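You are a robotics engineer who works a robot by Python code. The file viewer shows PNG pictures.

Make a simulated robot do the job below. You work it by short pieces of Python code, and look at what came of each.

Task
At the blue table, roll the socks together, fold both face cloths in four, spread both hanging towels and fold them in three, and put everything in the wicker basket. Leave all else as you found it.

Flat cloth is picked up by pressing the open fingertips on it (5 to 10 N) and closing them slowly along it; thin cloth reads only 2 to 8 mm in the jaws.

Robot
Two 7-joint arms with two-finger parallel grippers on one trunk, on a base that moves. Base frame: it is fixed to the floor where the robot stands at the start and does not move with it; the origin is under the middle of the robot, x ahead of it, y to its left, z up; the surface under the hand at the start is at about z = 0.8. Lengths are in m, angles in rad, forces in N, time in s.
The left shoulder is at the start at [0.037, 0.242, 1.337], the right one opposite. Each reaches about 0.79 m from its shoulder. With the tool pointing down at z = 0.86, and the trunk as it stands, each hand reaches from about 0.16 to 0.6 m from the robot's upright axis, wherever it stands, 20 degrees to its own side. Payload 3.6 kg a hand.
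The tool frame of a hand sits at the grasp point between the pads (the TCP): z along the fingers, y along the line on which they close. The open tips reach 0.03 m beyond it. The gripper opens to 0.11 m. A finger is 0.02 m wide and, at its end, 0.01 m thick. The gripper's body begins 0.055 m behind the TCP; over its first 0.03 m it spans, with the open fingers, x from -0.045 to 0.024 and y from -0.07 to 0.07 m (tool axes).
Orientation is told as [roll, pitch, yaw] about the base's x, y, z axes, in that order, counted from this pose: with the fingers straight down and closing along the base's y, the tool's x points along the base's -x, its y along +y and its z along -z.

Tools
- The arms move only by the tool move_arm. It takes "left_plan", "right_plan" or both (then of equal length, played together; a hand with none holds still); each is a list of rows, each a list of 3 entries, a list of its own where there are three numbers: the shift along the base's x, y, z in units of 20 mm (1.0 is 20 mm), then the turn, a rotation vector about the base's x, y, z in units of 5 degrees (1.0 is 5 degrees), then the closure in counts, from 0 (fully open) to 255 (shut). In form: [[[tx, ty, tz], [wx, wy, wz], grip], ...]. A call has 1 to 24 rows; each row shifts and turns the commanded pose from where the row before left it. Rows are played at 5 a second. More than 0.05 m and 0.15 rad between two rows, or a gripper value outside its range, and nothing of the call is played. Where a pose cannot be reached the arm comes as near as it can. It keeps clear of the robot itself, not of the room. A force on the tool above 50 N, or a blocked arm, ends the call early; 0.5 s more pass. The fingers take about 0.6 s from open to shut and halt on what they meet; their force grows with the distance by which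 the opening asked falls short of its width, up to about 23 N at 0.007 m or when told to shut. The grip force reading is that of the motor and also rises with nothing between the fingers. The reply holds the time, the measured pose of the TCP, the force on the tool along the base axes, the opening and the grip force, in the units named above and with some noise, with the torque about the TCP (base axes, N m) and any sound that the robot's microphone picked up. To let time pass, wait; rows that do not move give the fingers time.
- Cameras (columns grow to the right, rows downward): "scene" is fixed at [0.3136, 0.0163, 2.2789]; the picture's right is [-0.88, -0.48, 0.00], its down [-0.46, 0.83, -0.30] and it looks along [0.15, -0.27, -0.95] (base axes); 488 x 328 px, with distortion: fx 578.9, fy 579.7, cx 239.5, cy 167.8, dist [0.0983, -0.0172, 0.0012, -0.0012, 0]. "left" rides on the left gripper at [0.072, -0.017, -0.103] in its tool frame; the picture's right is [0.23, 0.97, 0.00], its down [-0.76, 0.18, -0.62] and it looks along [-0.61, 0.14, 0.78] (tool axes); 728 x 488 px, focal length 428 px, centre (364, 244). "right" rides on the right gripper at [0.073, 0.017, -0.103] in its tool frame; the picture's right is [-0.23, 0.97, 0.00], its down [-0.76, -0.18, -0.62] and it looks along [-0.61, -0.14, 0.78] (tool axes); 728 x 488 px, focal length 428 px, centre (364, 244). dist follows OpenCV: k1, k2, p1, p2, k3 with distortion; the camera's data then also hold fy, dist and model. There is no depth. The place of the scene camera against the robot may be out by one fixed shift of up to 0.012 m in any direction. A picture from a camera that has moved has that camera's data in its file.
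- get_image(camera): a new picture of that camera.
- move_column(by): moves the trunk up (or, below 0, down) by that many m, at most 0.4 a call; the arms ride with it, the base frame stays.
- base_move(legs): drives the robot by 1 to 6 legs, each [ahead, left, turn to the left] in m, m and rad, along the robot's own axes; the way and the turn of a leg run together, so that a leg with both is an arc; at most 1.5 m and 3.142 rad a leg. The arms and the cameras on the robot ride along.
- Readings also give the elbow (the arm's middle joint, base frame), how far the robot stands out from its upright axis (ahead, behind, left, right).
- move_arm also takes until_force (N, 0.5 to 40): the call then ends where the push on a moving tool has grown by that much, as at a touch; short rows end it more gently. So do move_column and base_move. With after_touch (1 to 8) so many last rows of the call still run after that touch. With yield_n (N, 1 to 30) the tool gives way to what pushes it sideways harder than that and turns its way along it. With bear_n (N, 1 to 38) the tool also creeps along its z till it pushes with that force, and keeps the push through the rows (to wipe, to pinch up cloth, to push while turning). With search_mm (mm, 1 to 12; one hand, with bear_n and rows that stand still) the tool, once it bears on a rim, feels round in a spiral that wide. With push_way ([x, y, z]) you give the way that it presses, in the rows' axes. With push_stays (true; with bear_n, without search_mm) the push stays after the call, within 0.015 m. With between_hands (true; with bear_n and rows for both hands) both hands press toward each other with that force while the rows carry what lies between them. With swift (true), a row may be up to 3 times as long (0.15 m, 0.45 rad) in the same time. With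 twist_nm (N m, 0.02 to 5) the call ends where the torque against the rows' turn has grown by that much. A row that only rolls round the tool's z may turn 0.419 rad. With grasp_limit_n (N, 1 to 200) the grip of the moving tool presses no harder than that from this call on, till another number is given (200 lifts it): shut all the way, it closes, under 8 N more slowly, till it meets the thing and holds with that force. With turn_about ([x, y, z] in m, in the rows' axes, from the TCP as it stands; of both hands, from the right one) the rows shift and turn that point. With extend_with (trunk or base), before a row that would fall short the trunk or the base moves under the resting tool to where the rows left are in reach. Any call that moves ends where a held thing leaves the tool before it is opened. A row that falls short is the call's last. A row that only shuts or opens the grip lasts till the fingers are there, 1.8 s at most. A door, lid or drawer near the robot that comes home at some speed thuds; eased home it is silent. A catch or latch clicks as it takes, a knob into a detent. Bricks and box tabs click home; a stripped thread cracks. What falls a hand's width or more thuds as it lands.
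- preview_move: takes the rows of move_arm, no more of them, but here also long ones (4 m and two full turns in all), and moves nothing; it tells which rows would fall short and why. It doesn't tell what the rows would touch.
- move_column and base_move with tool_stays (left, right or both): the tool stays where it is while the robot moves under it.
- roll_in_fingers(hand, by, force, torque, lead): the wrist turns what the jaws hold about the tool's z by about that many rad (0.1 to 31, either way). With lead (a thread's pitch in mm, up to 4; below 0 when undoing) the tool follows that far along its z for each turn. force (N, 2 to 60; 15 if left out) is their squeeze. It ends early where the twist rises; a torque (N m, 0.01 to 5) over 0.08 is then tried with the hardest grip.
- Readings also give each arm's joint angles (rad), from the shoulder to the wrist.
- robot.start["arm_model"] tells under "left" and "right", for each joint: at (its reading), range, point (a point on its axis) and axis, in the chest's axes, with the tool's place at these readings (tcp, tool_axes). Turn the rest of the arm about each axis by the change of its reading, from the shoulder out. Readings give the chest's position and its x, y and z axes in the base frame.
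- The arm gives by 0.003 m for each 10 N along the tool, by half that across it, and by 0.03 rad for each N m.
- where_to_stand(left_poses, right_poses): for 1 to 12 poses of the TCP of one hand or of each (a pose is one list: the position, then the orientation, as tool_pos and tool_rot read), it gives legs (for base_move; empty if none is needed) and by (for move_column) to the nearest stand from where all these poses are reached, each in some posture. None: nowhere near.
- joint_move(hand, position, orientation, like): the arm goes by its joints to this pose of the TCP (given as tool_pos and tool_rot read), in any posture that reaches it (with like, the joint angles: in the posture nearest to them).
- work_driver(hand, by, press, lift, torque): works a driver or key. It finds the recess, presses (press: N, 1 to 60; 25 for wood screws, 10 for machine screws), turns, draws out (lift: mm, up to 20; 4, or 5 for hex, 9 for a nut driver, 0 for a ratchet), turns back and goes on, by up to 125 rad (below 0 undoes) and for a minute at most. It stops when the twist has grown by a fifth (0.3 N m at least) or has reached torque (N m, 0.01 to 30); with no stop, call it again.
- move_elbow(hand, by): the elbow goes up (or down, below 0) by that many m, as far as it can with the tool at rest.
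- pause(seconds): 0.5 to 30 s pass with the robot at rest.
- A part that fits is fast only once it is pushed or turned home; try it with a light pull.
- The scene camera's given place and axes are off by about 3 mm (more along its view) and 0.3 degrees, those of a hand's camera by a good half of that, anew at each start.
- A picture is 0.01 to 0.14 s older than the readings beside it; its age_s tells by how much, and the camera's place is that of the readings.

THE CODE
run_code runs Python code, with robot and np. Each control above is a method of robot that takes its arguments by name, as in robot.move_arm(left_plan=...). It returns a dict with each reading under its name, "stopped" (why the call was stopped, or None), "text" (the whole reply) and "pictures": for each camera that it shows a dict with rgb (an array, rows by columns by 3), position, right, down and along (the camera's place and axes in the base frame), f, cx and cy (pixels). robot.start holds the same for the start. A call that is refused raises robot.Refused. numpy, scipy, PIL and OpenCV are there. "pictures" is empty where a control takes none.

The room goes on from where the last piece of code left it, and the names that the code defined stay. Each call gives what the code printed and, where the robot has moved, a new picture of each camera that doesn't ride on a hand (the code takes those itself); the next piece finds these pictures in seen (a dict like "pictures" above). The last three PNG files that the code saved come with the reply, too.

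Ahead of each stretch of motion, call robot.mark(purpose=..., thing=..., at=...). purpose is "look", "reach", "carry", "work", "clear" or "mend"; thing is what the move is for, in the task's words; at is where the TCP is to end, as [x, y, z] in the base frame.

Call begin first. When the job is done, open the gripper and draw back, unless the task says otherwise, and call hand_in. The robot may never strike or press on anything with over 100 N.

Request:
begin()

```text
The code runs in /workdir/runs/start0.
time_s: 0.0
left_tool_pos: [0.4428, -0.0024, 1.4453]
left_tool_rot: [-0.004, -0.004, 0.009]
left_force: [0.0, 0.0, 0.0]
left_moment: [0.0, 0.0, 0.0]
left_grip_width: 0.11
left_grip_force: 0.0
left_joint angles: [2.379, -0.005, -1.831, 0.962, -1.625, 2.272, -2.995]
left_elbow: [0.2669, 0.212, 1.5469]
right_tool_pos: [0.3383, -0.4752, 1.336]
right_tool_rot: [-0.005, 0.009, 0.002]
right_force: [0.0, 0.0, 0.0]
right_moment: [0.0, 0.0, 0.0]
right_grip_width: 0.11
right_grip_force: 0.1
right_joint angles: [0.117, 2.314, -0.108, 1.77, 2.826, -1.726, 0.6]
right_elbow: [0.051, -0.473, 1.5481]
trunk travel left (down, up): [-0.452, 0.312]
robot x, y, heading: [-0.0009, 0.0044, 0.003]
stands out: [0.5, 0.27, 0.3, 0.55]
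chest position: [0.017, -0.0004, 1.3381]
chest axes: [[0.9989, 0.0, -0.0465], [0.0, 1.0, 0.0002], [0.0465, -0.0002, 0.9989]]
at 0 s; pictures: scene
```

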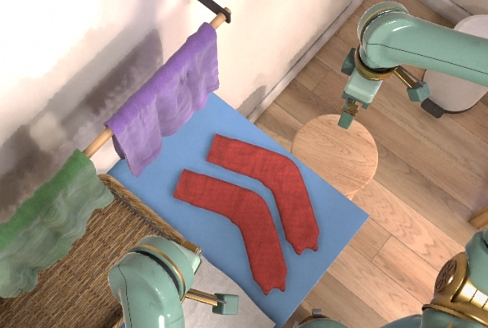

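```python
import numpy as np, cv2
from PIL import Image
print(robot.start.keys())
print(robot.start['arm_model'])
for c in ['scene','left','right']:
    r=robot.get_image(camera=c)
    p=r['pictures'][c]
    print(c,{k:v for k,v in p.items() if k!='rgb'})
    im=Image.fromarray(p['rgb'])
    if c=='scene': im=im.resize((im.width*3,im.height*3),Image.LANCZOS)
    im.save(c+'.png')
print(r['text'])
```

```text
dict_keys(['stopped', 'text', 'time_s', 'left_tool_pos', 'left_tool_rot', 'left_force', 'left_moment', 'left_grip_width', 'left_grip_force', 'left_joint angles', 'left_elbow', 'right_tool_pos', 'right_tool_rot', 'right_force', 'right_moment', 'right_grip_width', 'right_grip_force', 'right_joint angles', 'right_elbow', 'trunk travel left (down, up)', 'robot x, y, heading', 'stands out', 'chest position', 'chest axes', 'pictures', 'arm_model'])
{'left': {'at': [2.37941, -0.00524, -1.83102, 0.96237, -1.62543, 2.27312, -2.99464], 'range': [[-1.15192, 2.96706], [-0.40143, 2.56563], [-2.56563, 2.56563], [0.03491, 2.51327], [-2.86234, 2.86234], [-2.86234, 2.86234], [-3.00197, 3.00197]], 'point': [[0.0195, 0.174, 0.0002], [0.0195, 0.242, 0.0002], [0.0841, 0.2415, 0.0679], [0.2402, 0.2122, 0.2207], [0.3038, 0.1549, 0.2654], [0.4105, -0.001, 0.3173], [0.4132, -0.0012, 0.2624]], 'axis': [[0.0, -1.0, 0.0002], [-0.7236, 0.0002, 0.6903], [-0.6903, 0.0051, -0.7235], [0.7001, 0.2572, -0.6661], [-0.5444, 0.7959, -0.265], [0.094, 0.8599, 0.5018], [-0.0497, 0.0043, 0.9988]], 'slides': [False, False, False, False, False, False, False], 'tcp': [0.4199, -0.0018, 0.1275], 'tool_axes': [[-0.9987, -0.0093, -0.0497], [-0.0091, 1.0, -0.0047], [0.0497, -0.0043, -0.9988]]}, 'right': {'at': [0.11729, 2.315, -0.10908, 1.76941, 2.82534, -1.72596, 0.60109], 'range': [[-1.15192, 2.96706], [-0.40143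, 2.56563], [-2.56563, 2.56563], [0.03491, 2.51327], [-2.86234, 2.86234], [-2.86234, 2.86234], [-3.00197, 3.00197]], 'point': [[0.0195, -0.1734, 0.0003], [0.0195, -0.2414, 0.0003], [0.0121, -0.3103, 0.0633], [0.0238, -0.473, 0.2113], [0.1187, -0.4878, 0.2219], [0.3131, -0.4735, 0.203], [0.3152, -0.4738, 0.1481]], 'axis': [[0.0, -1.0, 0.0002], [-0.9931, 0.0, -0.1173], [-0.0795, -0.7355, 0.6729], [0.0223, 0.6735, 0.7388], [0.9927, 0.0728, -0.0963], [0.5101, -0.716, -0.4765], [0.0387, -0.0059, -0.9992]], 'slides': [False, False, False, False, False, False, False], 'tcp': [0.3205, -0.4746, 0.0132], 'tool_axes': [[-0.9993, -0.0022, -0.0387], [-0.002, 1.0, -0.006], [0.0387, -0.0059, -0.9992]]}}
scene {'position': array([0.3136, 0.0163, 2.2789]), 'right': array([-0.8762, -0.4819,  0.    ]), 'down': array([-0.4592,  0.835 , -0.3033]), 'along': array([ 0.1462, -0.2658, -0.9529]), 'f': 578.9, 'cx': 239.5, 'cy': 167.8, 'fy': 579.7, 'dist': array([ 0.0983, -0.0172,  0.0012, -0.0012,  0.    ]), 'model': 'radial', 'age_s': 0.1}
left {'position': array([ 0.3706, -0.0194,  1.5484]), 'right': array([-0.2368,  0.9716, -0.0038]), 'down': array([0.758 , 0.1873, 0.6248]), 'along': array([ 0.6077,  0.145 , -0.7809]), 'f': 427.7, 'cx': 364.0, 'cy': 244.0, 'age_s': 0.099}
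right {'position': array([ 0.2659, -0.4578,  1.4386]), 'right': array([ 0.2244,  0.9745, -0.0066]), 'down': array([ 0.7672, -0.1725,  0.6178]), 'along': array([ 0.601 , -0.1436, -0.7863]), 'f': 427.7, 'cx': 364.0, 'cy': 244.0, 'age_s': 0.096}
taken
at 0 s; pictures: scene.png, left.png, right.png
```

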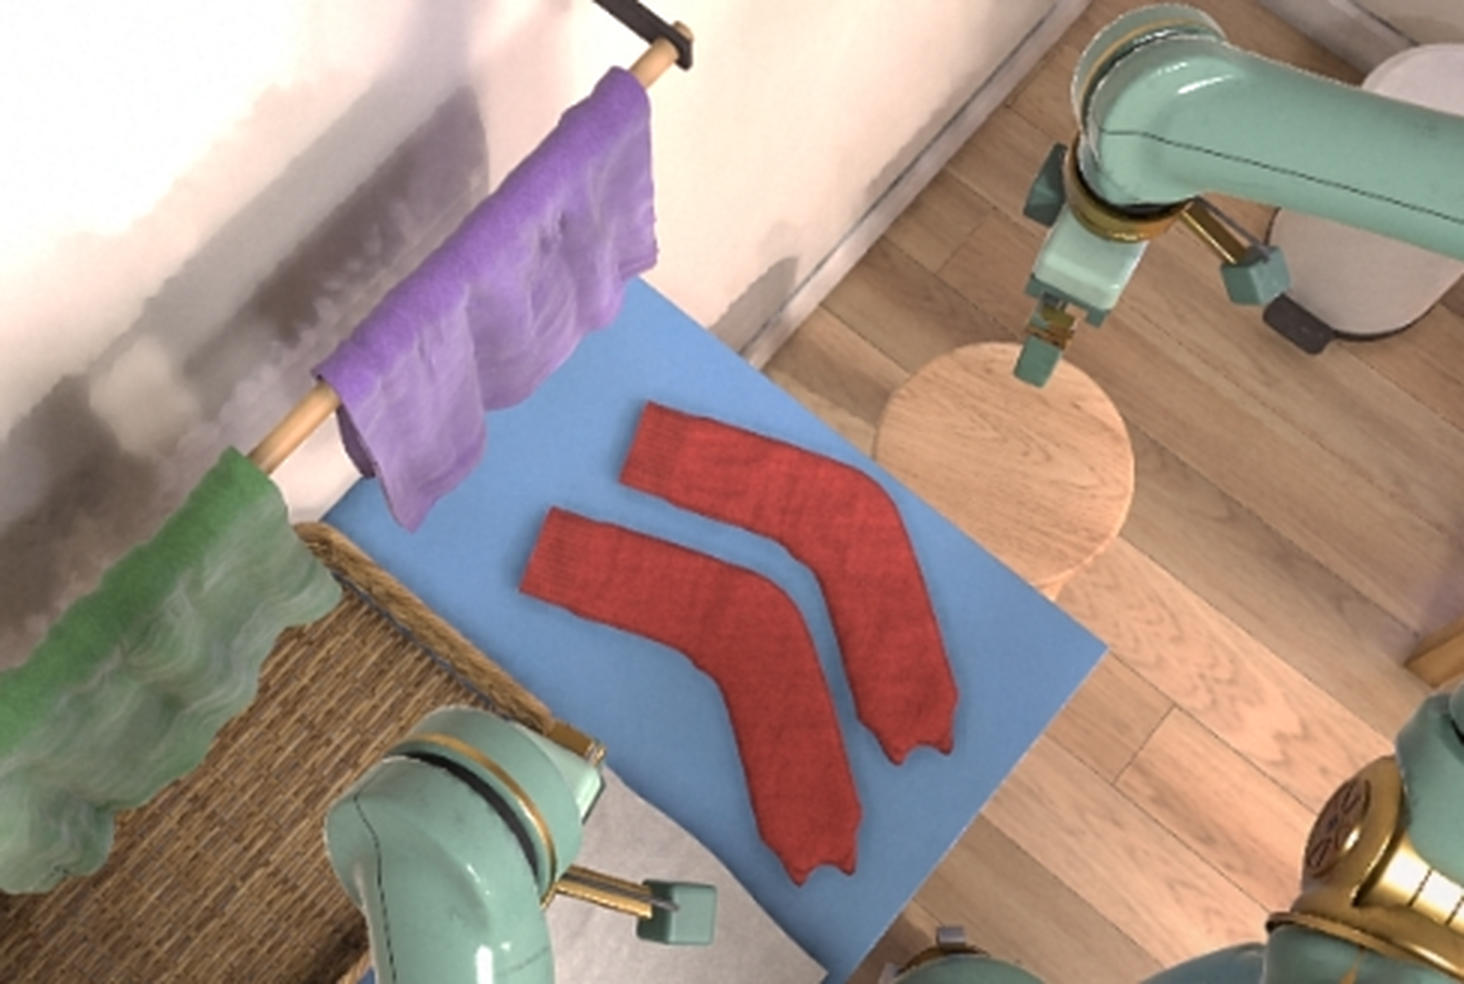

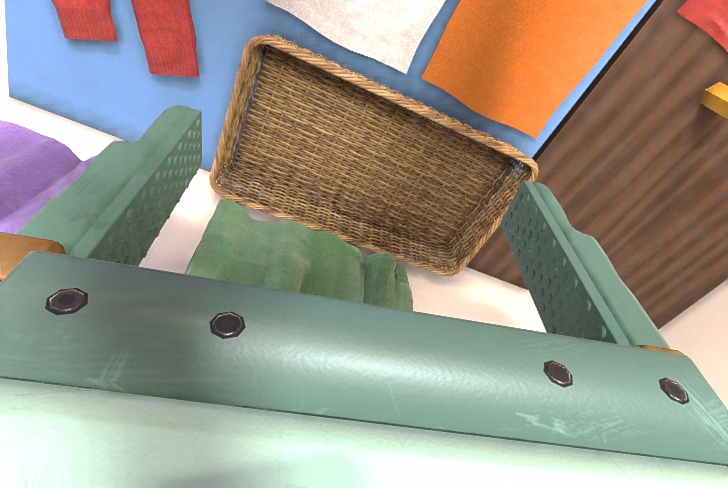

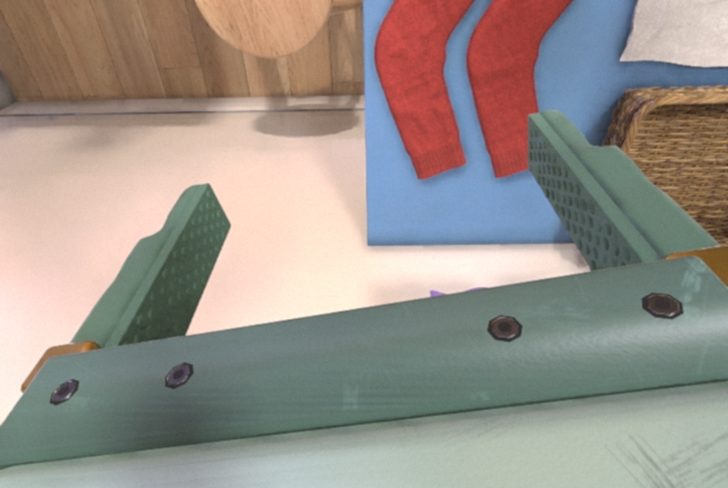

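```python
def ray(p,u,v):
    if 'dist' in p and p['dist'] is not None:
        K=np.array([[p['f'],0,p['cx']],[0,p.get('fy',p['f']),p['cy']],[0,0,1.]])
        x,y=cv2.undistortPoints(np.array([[[u,v]]],float),K,np.array(p['dist'],float))[0,0]
    else:
        x=(u-p['cx'])/p['f']; y=(v-p['cy'])/p['f']
    d=np.array(p['along'])+x*np.array(p['right'])+y*np.array(p['down'])
    return np.array(p['position']),d/np.linalg.norm(d)
def onz(p,u,v,z):
    o,d=ray(p,u,v); return o+d*(z-o[2])/d[2]
def onx(p,u,v,x):
    o,d=ray(p,u,v); return o+d*(x-o[0])/d[0]
def proj(p,P):
    P=np.asarray(P,float); q=P-np.array(p['position'])
    X=q@np.array(p['right']);Y=q@np.array(p['down']);Z=q@np.array(p['along'])
    Z=np.where(Z<1e-3,1e-3,Z)
    x=X/Z;y=Y/Z
    if 'dist' in p and p['dist'] is not None:
        k1,k2,p1,p2,k3=p['dist'];r2=x*x+y*y
        f=1+k1*r2+k2*r2*r2+k3*r2**3
        bad=r2>0.6
        x,y=x*f+2*p1*x*y+p2*(r2+2*x*x), y*f+p1*(r2+2*y*y)+2*p2*x*y
        x=np.where(bad,10,x)
    return np.stack([p['f']*x+p['cx'],p.get('fy',p['f'])*y+p['cy']],-1)
def tri(obs):
    A=np.zeros((3,3));b=np.zeros(3)
    rs=[ray(*o) for o in obs]
    for o,d in rs:
        M=np.eye(3)-np.outer(d,d);A+=M;b+=M@o
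    P=np.linalg.solve(A,b)
    return P,[float(np.linalg.norm(np.cross(P-o,d))) for o,d in rs]
def ortho(p,z,xr=(0.1,0.85),yr=(-0.6,0.7),s=1000,grid=0.05):
    # up = +x, left = +y
    xs=np.arange(xr[1],xr[0],-1/s); ys=np.arange(yr[1],yr[0],-1/s)
    X,Y=np.meshgrid(xs,ys,indexing='ij')
    uv=proj(p,np.stack([X,Y,np.full_like(X,z)],-1)).astype(np.float32)
    im=cv2.remap(p['rgb'],uv[...,0],uv[...,1],cv2.INTER_CUBIC)
    if grid:
        ov=im.copy()
        for x in np.arange(np.ceil(xr[0]/grid)*grid,xr[1],grid):
            r=int(round((xr[1]-x)*s)); cv2.line(ov,(0,r),(im.shape[1],r),(255,255,255),1)
        for y in np.arange(np.ceil(yr[0]/grid)*grid,yr[1],grid):
            c=int(round((yr[1]-y)*s)); cv2.line(ov,(c,0),(c,im.shape[0]),(255,255,255),1)
        im=cv2.addWeighted(im,0.75,ov,0.25,0)
        for x in np.arange(np.ceil(xr[0]/grid)*grid,xr[1],grid):
            r=int(round((xr[1]-x)*s)); cv2.putText(im,'%.2f'%x,(0,r),cv2.FONT_HERSHEY_SIMPLEX,0.4,(255,255,0),1)
        for y in np.arange(np.ceil(yr[0]/grid)*grid,yr[1],grid):
            c=int(round((yr[1]-y)*s)); cv2.putText(im,'%.2f'%y,(c-14,12),cv2.FONT_HERSHEY_SIMPLEX,0.4,(255,255,0),1)
    return im
def save(n,im,k=1):
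    im=Image.fromarray(im)
    if k!=1: im=im.resize((int(im.width*k),int(im.height*k)),Image.LANCZOS)
    im.save(n+'.png')
def pic(c): return robot.get_image(camera=c)['pictures'][c]
S0,L0,R0=pic('scene'),pic('left'),pic('right')
print('sock cuffs',tri([(S0,649/3,402/3),(R0,419,179),(L0,66,39)]),tri([(S0,622/3,482/3),(R0,466,164),(L0,117,41)]),tri([(S0,553/3,507/3),(R0,496,177),(L0,150,73)]),tri([(S0,520/3,590/3),(L0,199,77)]))
print('table corner', tri([(R0,368,244),(L0,9,96)]))
for n,p in (('o1',S0),('o2',L0),('o3',R0)): save(n,ortho(p,0.8))
```

```text
sock cuffs (array([ 0.64790912, -0.45263771,  0.79326818]), [0.0037960254580285775, 0.005281342581161793, 0.008921994987396932]) (array([ 0.63125416, -0.37181085,  0.79813764]), [0.004853187162924627, 0.002685709974555876, 0.007387637344481694]) (array([ 0.67313724, -0.32357064,  0.79245703]), [0.003044284674760301, 0.004880340422359027, 0.0077436060449217105]) (array([ 0.64839467, -0.23287718,  0.83745054]), [0.003744896251489022, 0.003744896251488701])
table corner (array([ 0.77972576, -0.57343853,  0.78172573]), [0.008331791642007978, 0.008331791642008066])
at 0 s; pictures: o1.png, o2.png, o3.png
```

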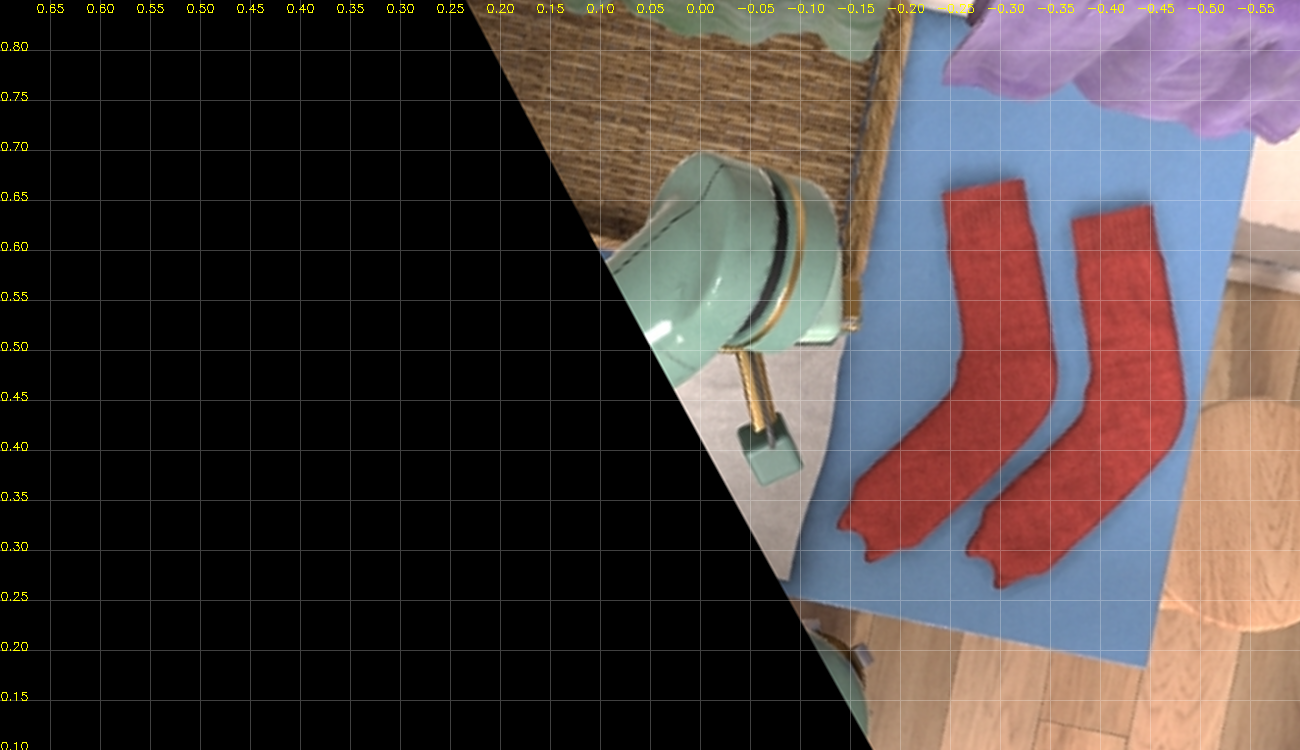

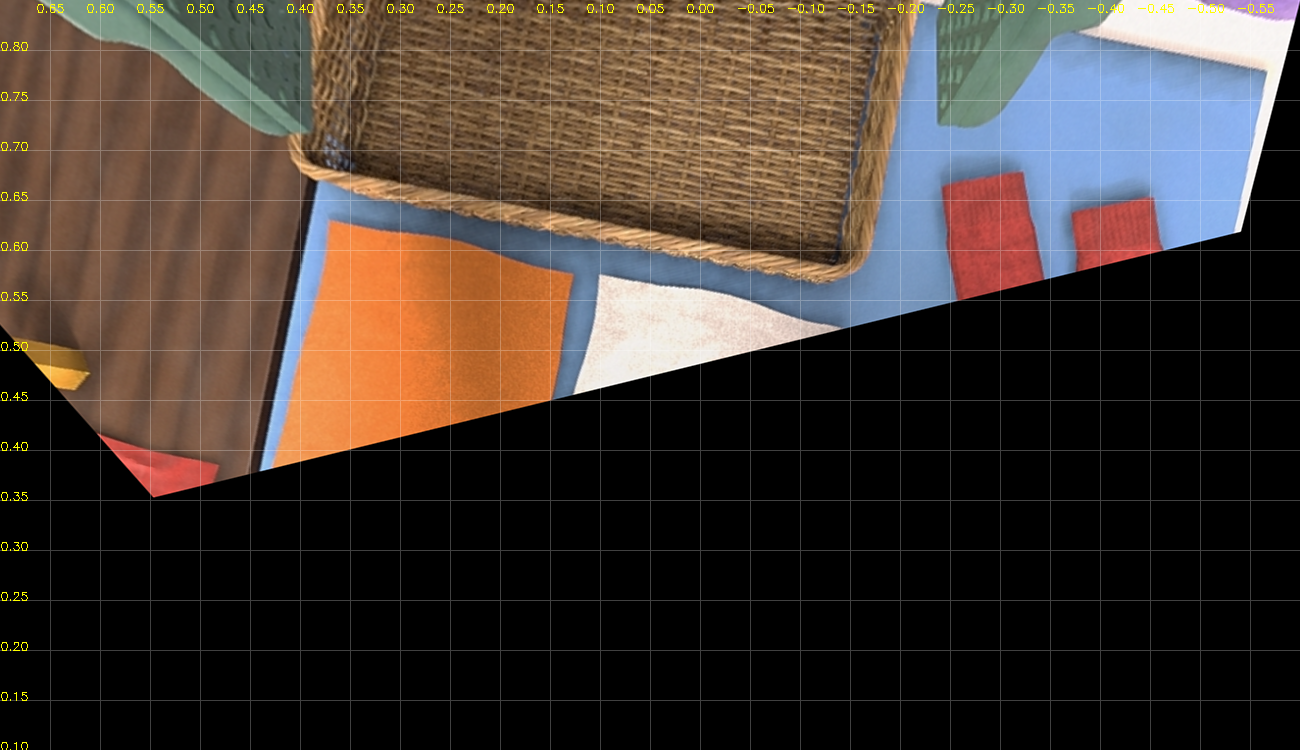

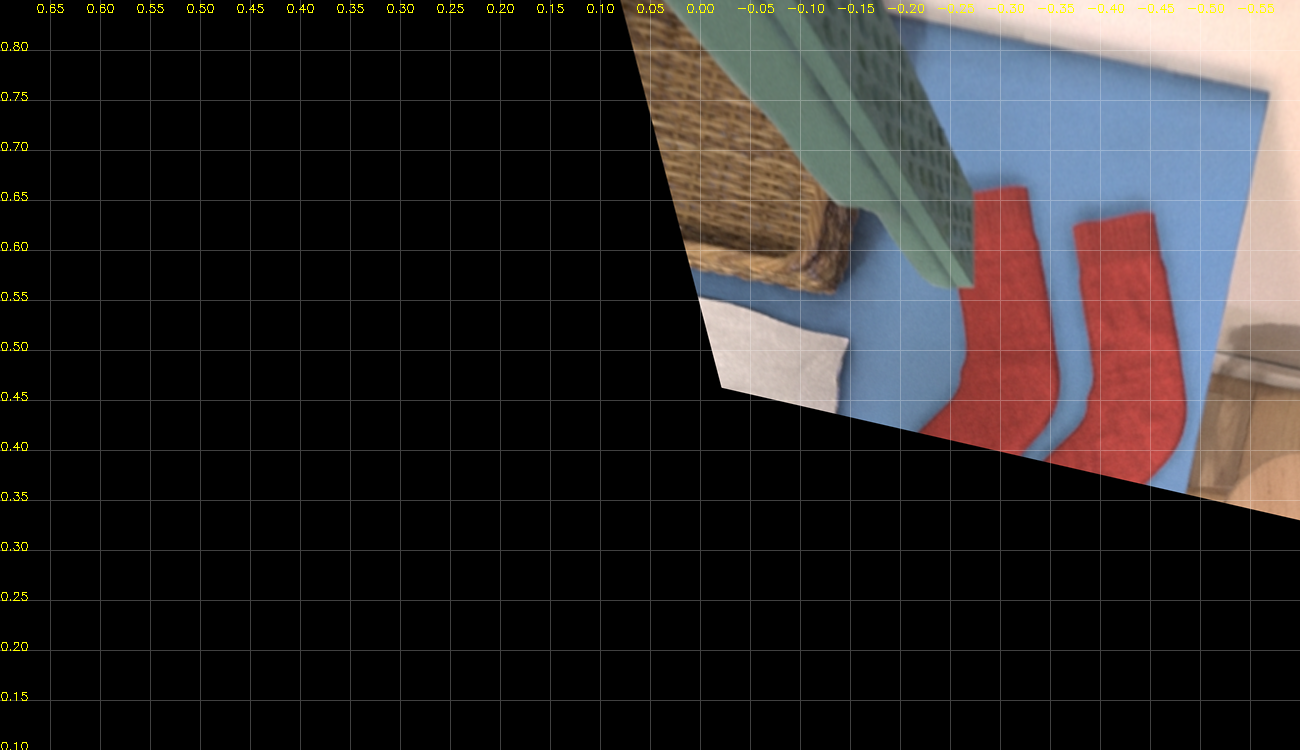

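```python
print('purple bottom right',tri([(S0,657/3,265/3),(R0,430,291)]))
print('purple bottom left',tri([(S0,413/3,530/3),(L0,82,162)]))
print('green bottom right',tri([(S0,343/3,598/3),(L0,220,200)]))
print('basket far right',tri([(S0,305/3,528/3),(L0,213,188)]))
save('a',L0['rgb'][100:330,0:480],3)
save('b',S0['rgb'][0:200,60:260],5)
save('c',S0['rgb'][130:328,0:200],5)
```

```text
purple bottom right (array([ 0.63103571, -0.4639094 ,  1.0736509 ]), [8.380512243824765e-05, 8.380512243824577e-05])
purple bottom left (array([ 0.6103275 , -0.18695625,  1.2347402 ]), [0.029530074847581998, 0.029530074847582046])
green bottom right (array([ 0.68738884, -0.12452498,  1.109592  ]), [0.000420352150203738, 0.00042035215020372075])
basket far right (array([ 0.8104116 , -0.18448409,  0.90863092]), [0.00022209443550278644, 0.00022209443550279658])
at 0 s; pictures: a.png, b.png, c.png
```

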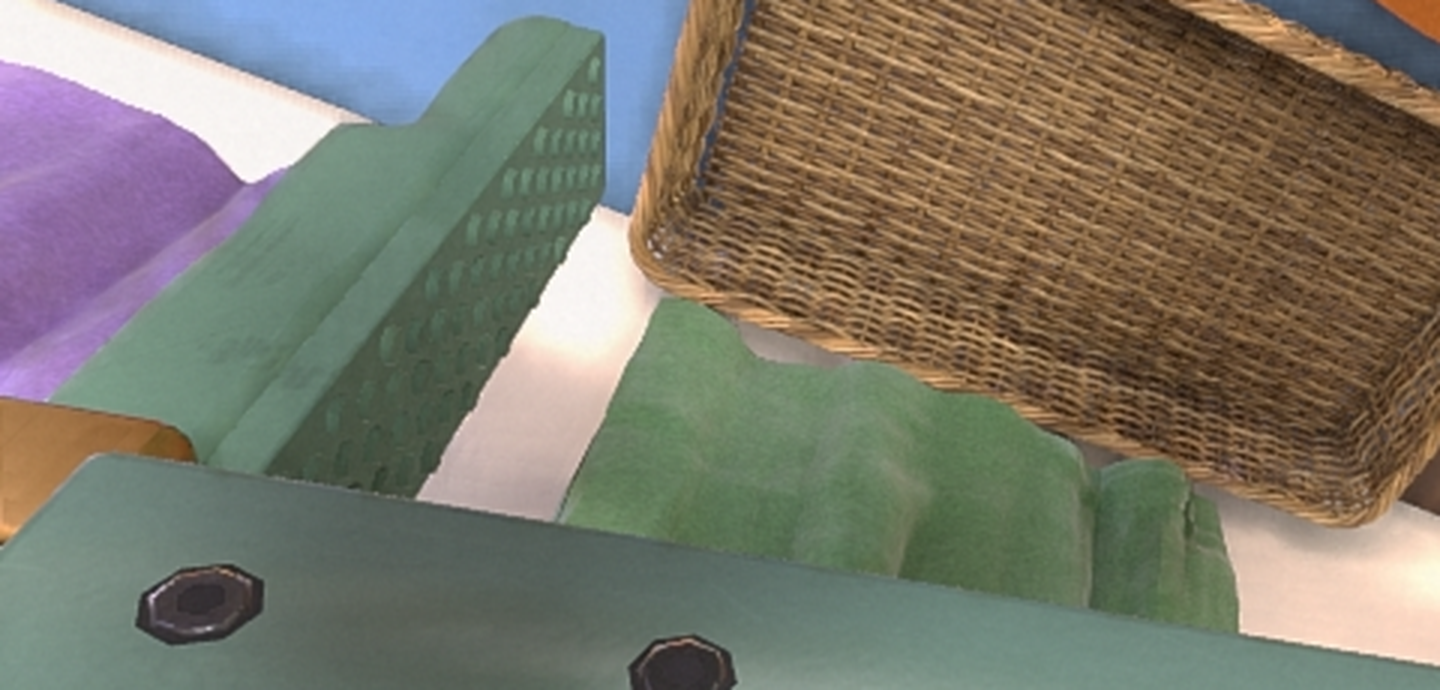

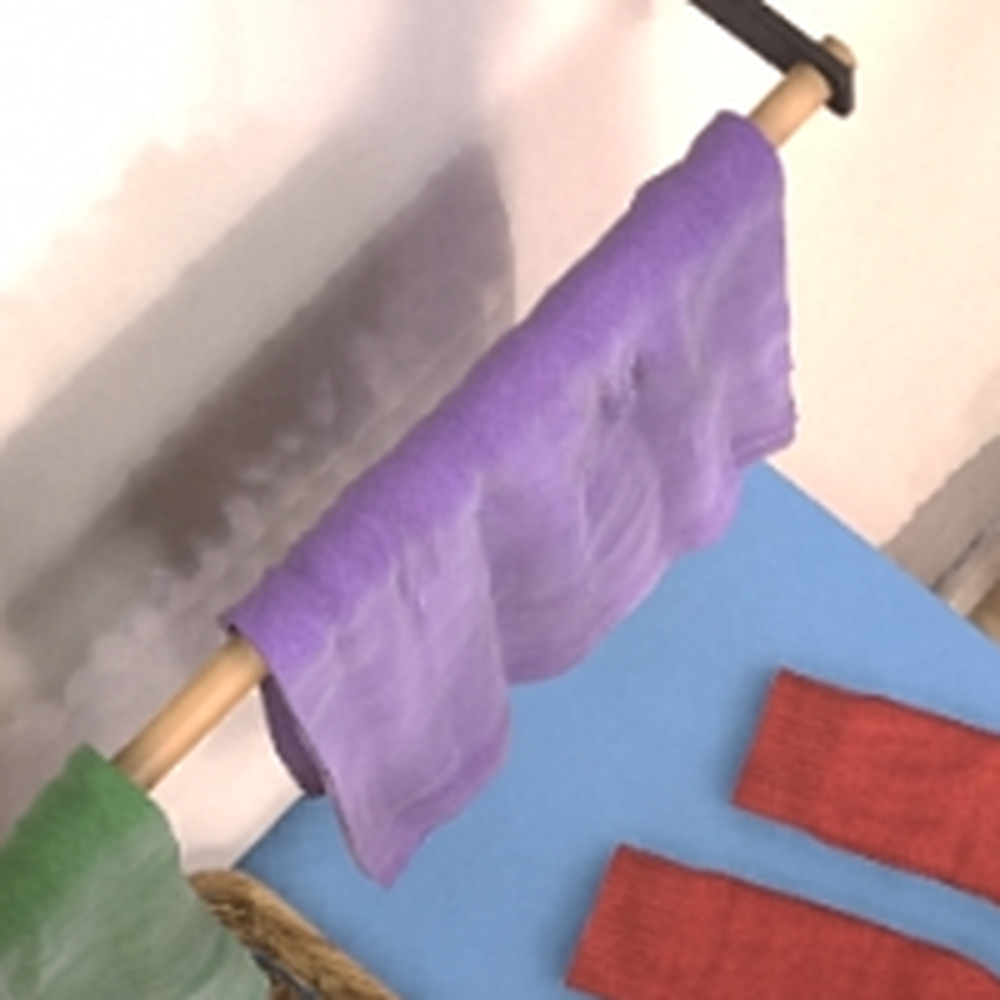

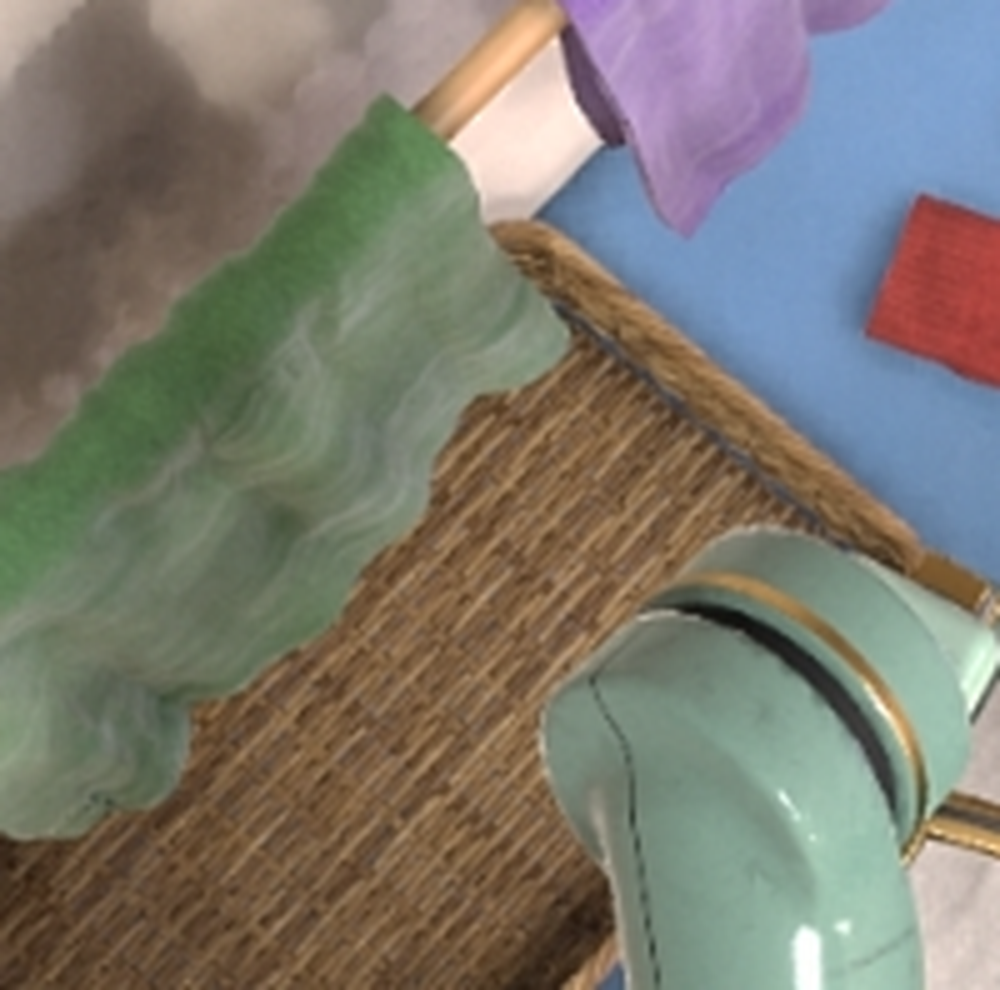

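```python
from scipy.spatial.transform import Rotation as Rot
ZT=0.795
c0=onz(S0,1107/3,648/3,ZT); c1=onz(S0,840/3,983/3,ZT); c2=onz(S0,640/3,278/3,ZT)
print(c0,c1,c2, np.degrees(np.arctan2(*(c1-c0)[[1,0]])), np.degrees(np.arctan2(*(c2-c0)[[1,0]])))
a=onz(L0,9,96,ZT); b=onz(L0,200,167,ZT); print(a,b,np.degrees(np.arctan2(*(b-a)[[1,0]])))
a=onz(R0,368,244,ZT); b=onz(R0,570,243,ZT); c=onz(R0,363,5,ZT); print(a,b,np.degrees(np.arctan2(*(b-a)[[1,0]])),np.degrees(np.arctan2(*(a-c)[[1,0]])))
TH=np.radians(-11.2); O=np.array([c0[0],c0[1],0])
RT=Rot.from_euler('z',TH).as_matrix()
def T2B(p): return O+np.asarray(p,float)@RT.T
def B2T(p): return (np.asarray(p,float)-O)@RT
def onu(p,uu,vv,u):
    o,d=ray(p,uu,vv); o=B2T(o); d=d@RT; return o+d*(u-o[0])/d[0]
def orthoT(p,z,ur=(-0.08,0.65),vr=(-0.08,0.98),s=1200,grid=0.05):
    q=dict(p); q['position']=B2T(p['position'])
    for k in ('right','down','along'): q[k]=np.array(p[k])@RT
    return ortho(q,z,ur,vr,s,grid)
np.set_printoptions(precision=4,suppress=True)
for u in (0.44,0.46,0.48):
    print(u,[onu(S0,x/5+60,y/5,u) for x,y in ((835,45),(765,125),(245,660),(135,775))])
print('robot in T',B2T([0,0,0]))
save('o1',orthoT(S0,ZT)); save('o2',orthoT(L0,ZT))
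# kinematics
AM=robot.start['arm_model']
def fk_chest(h,q,links=False):
    m=AM[h]; Rm=np.eye(3); t=np.zeros(3); pts=[]
    for i in range(7):
        p=np.array(m['point'][i]); a=np.array(m['axis'][i]); a=a/np.linalg.norm(a)
        pts.append(Rm@p+t)
        Ri=Rot.from_rotvec(a*(q[i]-m['at'][i])).as_matrix()
        t=Rm@(p-Ri@p)+t; Rm=Rm@Ri
    P=Rm@np.array(m['tcp'])+t; A=Rm@np.array(m['tool_axes']).T
    return (P,A,np.array(pts)) if links else (P,A)
for h in ('left','right'):
    for q in ([0]*7,[0,0,0,0,0,1.5,0],[0,0,0,0,0,2.86,0]):
        P,A,pts=fk_chest(h,q,True); print(h,q,P,A[:,2],pts[1],pts[3],pts[5])
```

```text
[ 0.1818739  -0.44506772  0.795     ] [ 0.25594623 -0.08536384  0.795     ] [ 0.71175857 -0.55560866  0.795     ] 78.36397423532301 -11.783656126326365
[ 0.78139275 -0.56989577  0.795     ] [ 0.84534425 -0.24009711  0.795     ] 79.02592858051682
[ 0.75950783 -0.56787056  0.795     ] [ 0.84144287 -0.19238703  0.795     ] 77.69032832499634 -11.69092466545917
0.44 [array([0.44  , 0.0363, 1.3574]), array([0.44  , 0.0757, 1.3531]), array([0.44  , 0.3463, 1.3538]), array([0.44  , 0.3995, 1.3521])]
0.46 [array([0.46  , 0.0143, 1.3114]), array([0.46  , 0.0556, 1.3069]), array([0.46  , 0.3397, 1.3076]), array([0.46  , 0.3956, 1.3058])]
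0.48 [array([ 0.48  , -0.0078,  1.2654]), array([0.48  , 0.0354, 1.2606]), array([0.48  , 0.3332, 1.2613]), array([0.48  , 0.3916, 1.2595])]
robot in T [-0.2649  0.4013  0.    ]
left [0, 0, 0, 0, 0, 0, 0] [ 0.0198  0.2418 -0.7899] [ 0.0003 -0.0001 -1.    ] [0.0195 0.242  0.0002] [ 0.0487  0.242  -0.3118] [ 0.0197  0.2419 -0.5998]
left [0, 0, 0, 0, 0, 1.5, 0] [ 0.1839  0.3183 -0.6574] [ 0.8639  0.4024 -0.303 ] [0.0195 0.242  0.0002] [ 0.0487  0.242  -0.3118] [ 0.0197  0.2419 -0.5998]
left [0, 0, 0, 0, 0, 2.86, 0] [ 0.0654  0.4032 -0.5105] [0.2406 0.8493 0.4701] [0.0195 0.242  0.0002] [ 0.0487  0.242  -0.3118] [ 0.0197  0.2419 -0.5998]
right [0, 0, 0, 0, 0, 0, 0] [ 0.0197 -0.2415 -0.7896] [ 0.0002 -0.0002 -1.    ] [ 0.0195 -0.2414  0.0003] [ 0.0488 -0.2415 -0.3117] [ 0.0196 -0.2415 -0.5996]
right [0, 0, 0, 0, 0, 1.5, 0] [ 0.1837 -0.318  -0.6571] [ 0.8638 -0.4025 -0.3029] [ 0.0195 -0.2414  0.0003] [ 0.0488 -0.2415 -0.3117] [ 0.0196 -0.2415 -0.5996]
right [0, 0, 0, 0, 0, 2.86, 0] [ 0.0652 -0.4028 -0.5102] [ 0.2406 -0.849   0.4704] [ 0.0195 -0.2414  0.0003] [ 0.0488 -0.2415 -0.3117] [ 0.0196 -0.2415 -0.5996]
at 0 s; pictures: o1.png, o2.png
```

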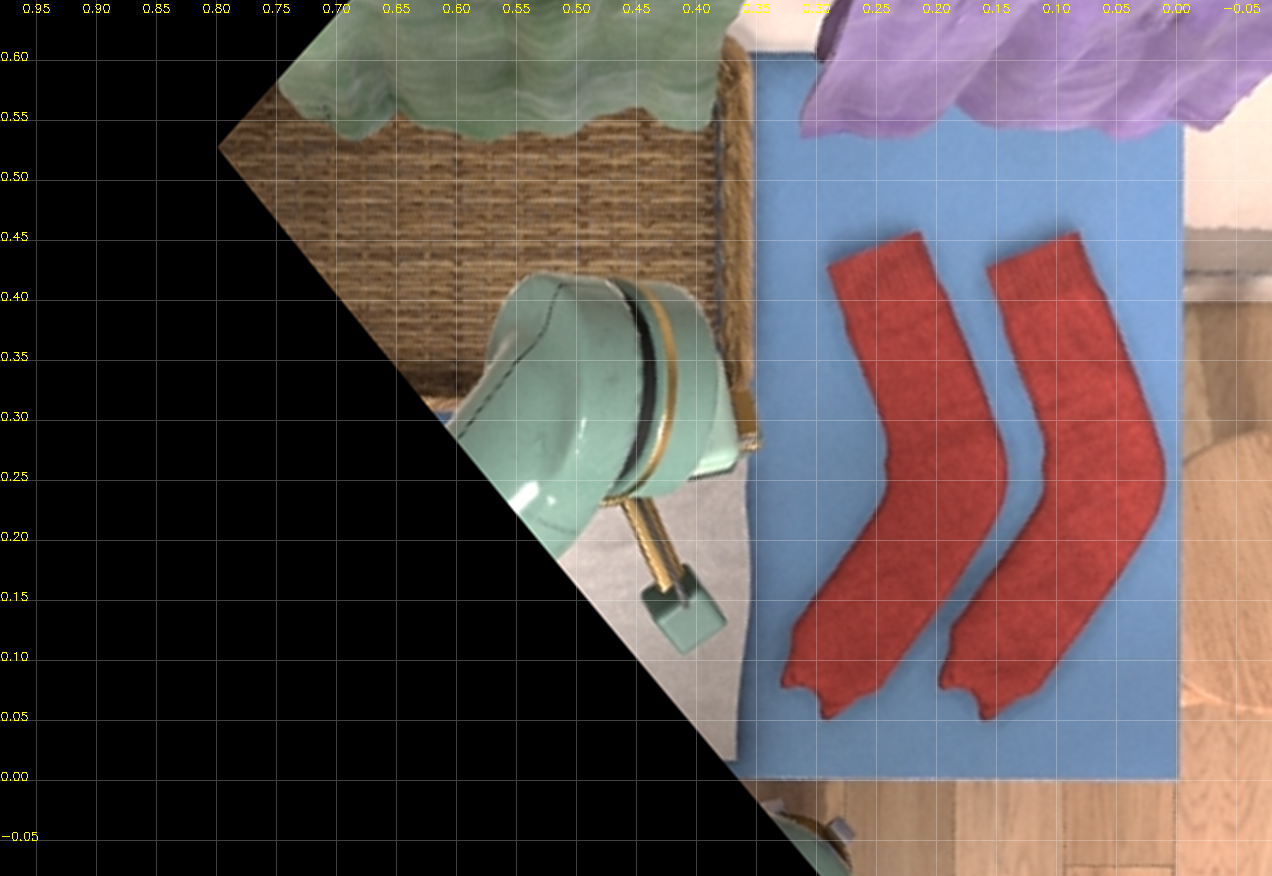

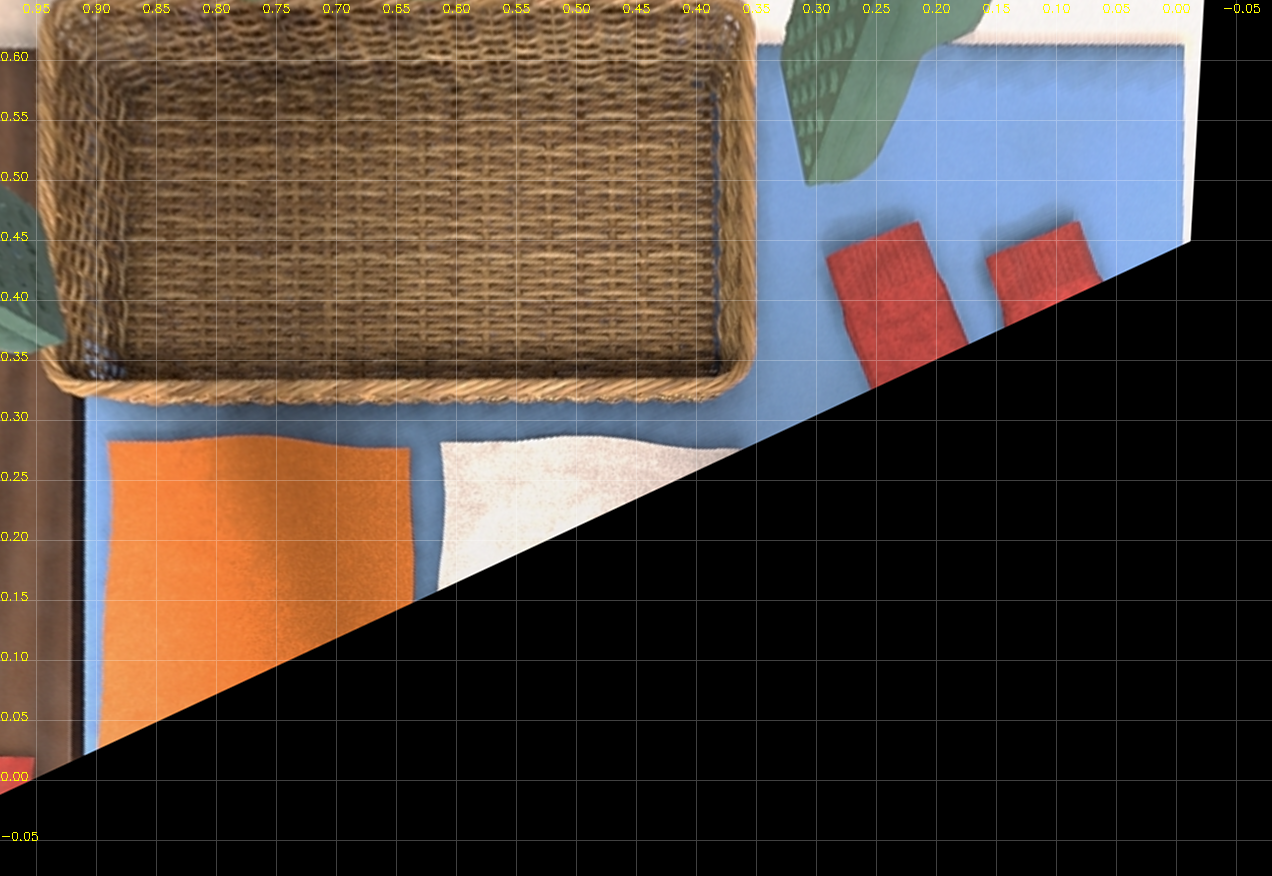

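```python
R0T=np.diag([-1.,1,-1])
def rpy2R(r): return Rot.from_euler('xyz',r).as_matrix()@R0T
def R2rpy(A): return Rot.from_matrix(A@R0T.T).as_euler('xyz')
def ori(yaw=0,pitch=0,roll=0):
    # table frame, degrees. yaw about z; pitch>0: fingers point forward (away along the yawed u); roll>0: fingers point left
    return RT@Rot.from_euler('ZYX',[yaw,-pitch,roll],degrees=True).as_matrix()@R0T
def pose(p,A): return list(map(float,T2B(p)))+list(map(float,R2rpy(A)))
print(rpy2R(robot.start['left_tool_rot']))
for u in (0.25,0.3,0.35,0.4,0.45,0.5,0.55,0.6):
    r=robot.where_to_stand(left_poses=[pose([u,0.55,0.83],ori())],right_poses=[pose([u,0.25,0.83],ori())])
    print(u,r['text'])
print([B2T(onz(S0,1005/3,465/3,z)) for z in (0.45,0.6)],[B2T(onz(S0,950/3,935/3,z)) for z in (0.2,0.4,0.6,0.8)])
save('a',S0['rgb'][200:328,260:488],6)
```

```text
[[-1.    -0.009  0.004]
 [-0.009  1.    -0.004]
 [-0.004 -0.004 -1.   ]]
0.25 legs: []
by: -0.3
0.3 legs: [[0.075, 0.0, 0.0]]
by: -0.2
0.35 legs: [[0.15, 0.0, 0.0]]
by: -0.2
0.4 legs: [[0.15, -0.075, 0.0]]
by: -0.2
0.45 legs: [[0.15, -0.075, 0.0], [0.0, 0.0, -0.262]]
by: -0.2
0.5 legs: [[0.15, -0.075, 0.0], [0.0, 0.0, -0.262]]
by: -0.2
0.55 legs: None
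by: None
0.6 legs: None
by: None
[array([ 0.199 , -0.2066,  0.45  ]), array([ 0.1859, -0.1505,  0.6   ])] [array([-0.076 ,  0.1994,  0.2   ]), array([-0.0649,  0.2263,  0.4   ]), array([-0.0537,  0.2531,  0.6   ]), array([-0.0426,  0.2799,  0.8   ])]
at 0 s; pictures: scene, a.png
```

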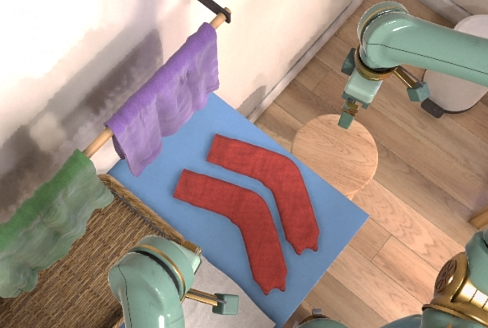

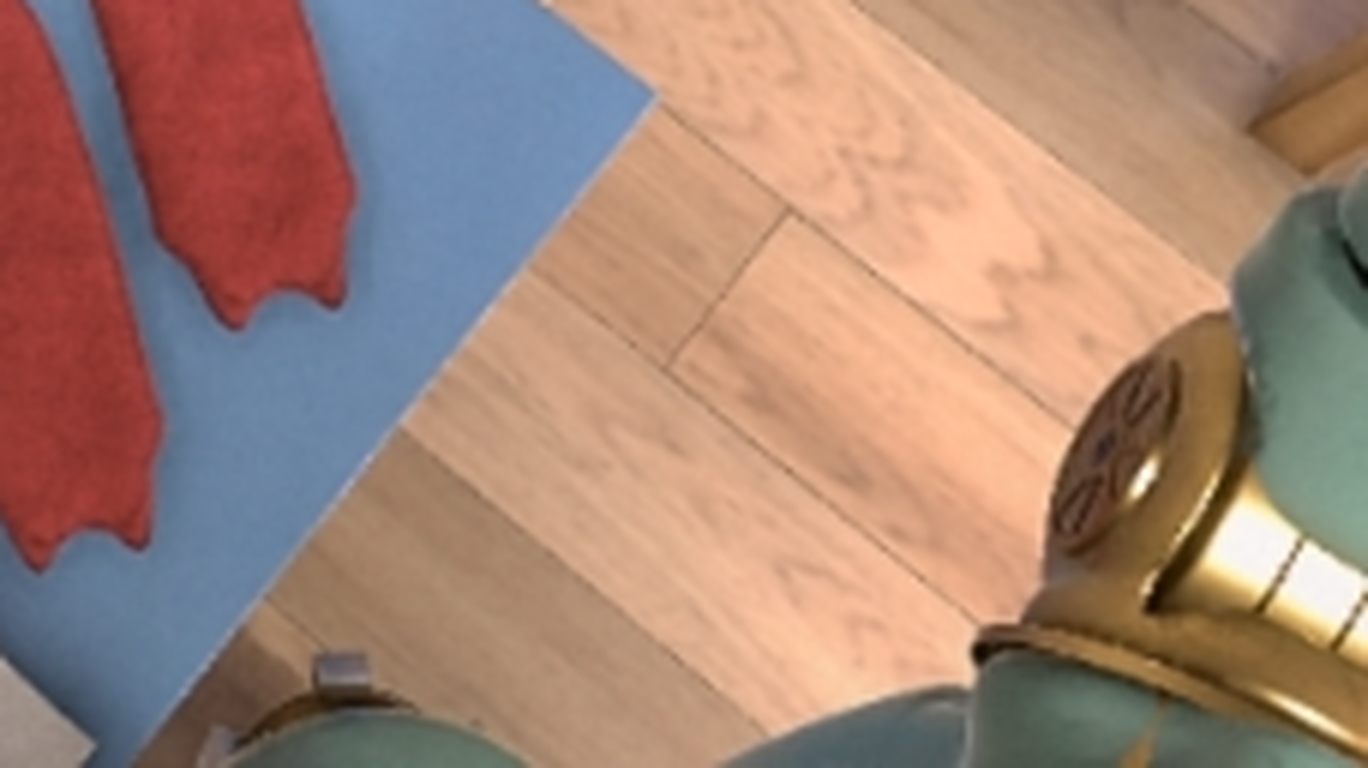

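```python
for z in (0,0.3,0.6,0.9): print(z,B2T(onz(S0,1410/3,665/3,z)),B2T(onz(S0,1450/3,590/3,z)),B2T(onz(S0,1270/3,300/3,z)))
from scipy.spatial.transform import Slerp
from scipy.interpolate import PchipInterpolator
ST={'r':robot.start}
CMD={h:[np.array(robot.start[h+'_tool_pos']),rpy2R(robot.start[h+'_tool_rot']),0] for h in ('left','right')}
def sync(r,hands=('left','right')):
    for h in hands:
        CMD[h][0]=np.array(r[h+'_tool_pos']); CMD[h][1]=rpy2R(r[h+'_tool_rot'])
def ypr(A):
    e=Rot.from_matrix(RT.T@A@R0T.T).as_euler('ZYX',degrees=True); return np.array([e[0],-e[1],e[2]])
def show(r):
    ST['r']=r
    print('t',r['time_s'],'stopped:',r['stopped'])
    for h in ('left','right'):
        print(h[0],'T',B2T(r[h+'_tool_pos']),'ypr',ypr(rpy2R(r[h+'_tool_rot'])).round(1),'F',(np.array(r[h+'_force'])@RT).round(1),'w',r[h+'_grip_width'],'gf',r[h+'_grip_force'],'q',np.round(r[h+'_joint angles'],2),'el',B2T(r[h+'_elbow']).round(2))
    x=r['robot x, y, heading']; print('base T',B2T([x[0],x[1],0])[:2],round(np.degrees(x[2]-TH),1),'chest',B2T(r['chest position']),np.round(r['chest axes'][0][2],3),'out',r['stands out'])
def G(w): return float(np.clip(255*(1-w/0.11),0,255))
def interp(start,wps,ease=True):
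    # wps: list of (n_rows, pos in T or None, A or None, grip or None); smooth path through the waypoints
    P=[start[0]];A=[start[1]];g=[start[2]];t=[0]
    for n,p,a,gg in wps:
        P.append(P[-1] if p is None else T2B(p));A.append(A[-1] if a is None else a);g.append(g[-1] if gg is None else gg);t.append(t[-1]+n)
    P=np.array(P);t=np.array(t,float);ts=np.arange(1,t[-1]+1)
    if ease:
        tt=np.r_[-1,t,t[-1]+1];PP=np.vstack([P[0],P,P[-1]])
        Ps=PchipInterpolator(tt,PP)(ts)
    else: Ps=np.stack([np.interp(ts,t,P[:,i]) for i in range(3)],1)
    As=Slerp(t,Rot.from_matrix(np.array(A)))(ts).as_matrix()
    return list(zip(Ps,As,np.interp(ts,t,g)))
def rows(start,traj):
    out=[];p,A=start[0],start[1]
    for P,B,g in traj:
        out.append([list(map(float,(P-p)/0.02)),list(map(float,Rot.from_matrix(B@A.T).as_rotvec()/np.radians(5))),int(round(g))]);p,A=P,B
    return out
def mk(left,right,ease=True):
    tr={}
    for h,w in (('left',left),('right',right)):
        if w is not None: tr[h]=interp(CMD[h],w,ease)
    n=max(len(t) for t in tr.values())
    for h in tr: tr[h]+= [tr[h][-1]]*(n-len(tr[h]))
    return tr,n
def prev(left=None,right=None,ease=True):
    tr,n=mk(left,right,ease)
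    for h in tr:
        rw=rows(CMD[h],tr[h]); print(h,'rows',n,'max step',round(max(np.linalg.norm(x[0]) for x in rw)*0.02,3),round(max(np.linalg.norm(x[1]) for x in rw)*np.radians(5),3))
    k=int(np.ceil(n/24)); idx=sorted(set(list(range(n-1,-1,-k))))
    r=robot.preview_move(**{h+'_plan':rows(CMD[h],[tr[h][i] for i in idx]) for h in tr}); print('(every %d)'%k,r['text']); return r
def go(left=None,right=None,ease=True,quiet=False,**kw):
    tr,n=mk(left,right,ease)
    for h in tr:
        rw=rows(CMD[h],tr[h])
        assert max(np.linalg.norm(x[0]) for x in rw)*0.02<=0.05 and max(np.linalg.norm(x[1]) for x in rw)*np.radians(5)<=0.15,'step too long'
    for i in range(0,n,24):
        r=robot.move_arm(**{h+'_plan':rows(CMD[h],tr[h][i:i+24]) for h in tr},**kw)
        for h in tr: CMD[h]=list(tr[h][min(i+24,n)-1])
        if r['stopped'] or 'bear_n' in kw or 'extend_with' in kw: sync(r,tr.keys())
        if r['stopped']: break
    ST['r']=r
    extra=[l for l in r['text'].split('\n') if not any(l.startswith(k) for k in ('time_s','left_','right_','trunk travel','robot x','stands out','chest'))]
    if extra: print('NOTE',extra)
    if not quiet: show(r)
    return r
def mark(purpose,thing,pT): robot.mark(purpose=purpose,thing=thing,at=[float(x) for x in T2B(pT)])
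def leg_to(u,v,hd=0):
    x=ST['r']['robot x, y, heading']; d=T2B([u,v,0])[:2]-np.array(x[:2]); th=TH+np.radians(hd)-x[2]
    c,s=np.cos(x[2]),np.sin(x[2]); d=np.array([c*d[0]+s*d[1],-s*d[0]+c*d[1]])
    if abs(th)>1e-4:
        V=np.array([[np.sin(th),-(1-np.cos(th))],[1-np.cos(th),np.sin(th)]])/th; d=np.linalg.solve(V,d)
    return [float(d[0]),float(d[1]),float(th)]
show(robot.start); print(leg_to(-0.265,0.2))
```

```text
0 [-0.3359 -0.4933  0.    ] [-0.3198 -0.6132  0.    ] [ 0.102  -0.8112  0.    ]
0.3 [-0.2865 -0.3654  0.3   ] [-0.2725 -0.4695  0.3   ] [ 0.0938 -0.6415  0.3   ]
0.6 [-0.2371 -0.2375  0.6   ] [-0.2252 -0.3259  0.6   ] [ 0.0856 -0.4717  0.6   ]
0.9 [-0.1876 -0.1096  0.9   ] [-0.1779 -0.1822  0.9   ] [ 0.0773 -0.302   0.9   ]
t 0.0 stopped: None
l T [0.17   0.4849 1.4453] ypr [11.7  0.2 -0.2] F [0. 0. 0.] w 0.11 gf 0.0 q [ 2.38 -0.   -1.83  0.96 -1.62  2.27 -3.  ] el [-0.04  0.66  1.55]
r T [0.1593 0.0008 1.336 ] ypr [11.3 -0.5 -0.3] F [0. 0. 0.] w 0.11 gf 0.1 q [ 0.12  2.31 -0.11  1.77  2.83 -1.73  0.6 ] el [-0.12 -0.05  1.55]
base T [-0.2666  0.4054] 11.4 chest [-0.2481  0.4042  1.3381] -0.046 out [0.5, 0.27, 0.3, 0.55]
[-0.018794410930311835, -0.20489025620089957, -0.1984768762233649]
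at 0 s; pictures: none, as the robot has not moved
```

```python
mark('reach','socks',[0.16,-0.2,1.336])
r=robot.base_move(legs=[leg_to(-0.265,0.19)]); sync(r); show(r); print(r['text'].split('\n')[-3:])
S1,L1,R1=pic('scene'),pic('left'),pic('right')
save('a',S1['rgb'],3); save('b',L1['rgb']); save('c',R1['rgb'])
```

```text
t 2.6 stopped: None
l T [0.1777 0.1867 1.4455] ypr [ 0.3  0.1 -0.2] F [ 0.  -0.2  0. ] w 0.11 gf 0.1 q [ 2.38 -0.   -1.83  0.96 -1.62  2.27 -3.  ] el [0.   0.4  1.55]
r T [ 0.0715 -0.2856  1.3355] ypr [-0.1 -0.5 -0.3] F [-0.4 -0.3 -0.2] w 0.11 gf 0.0 q [ 0.12  2.31 -0.11  1.77  2.83 -1.73  0.6 ] el [-0.22 -0.28  1.55]
base T [-0.2637  0.1921] -0.2 chest [-0.248   0.1904  1.338 ] -0.046 out [0.5, 0.29, 0.3, 0.55]
['stands out: [0.5, 0.29, 0.3, 0.55]', 'chest position: [-0.0244, -0.2101, 1.338]', 'chest axes: [[0.9792, -0.1974, -0.0464], [0.1977, 0.9803, 0.0009], [0.0453, -0.01, 0.9989]]']
at 3 s; pictures: scene, a.png, b.png, c.png
```

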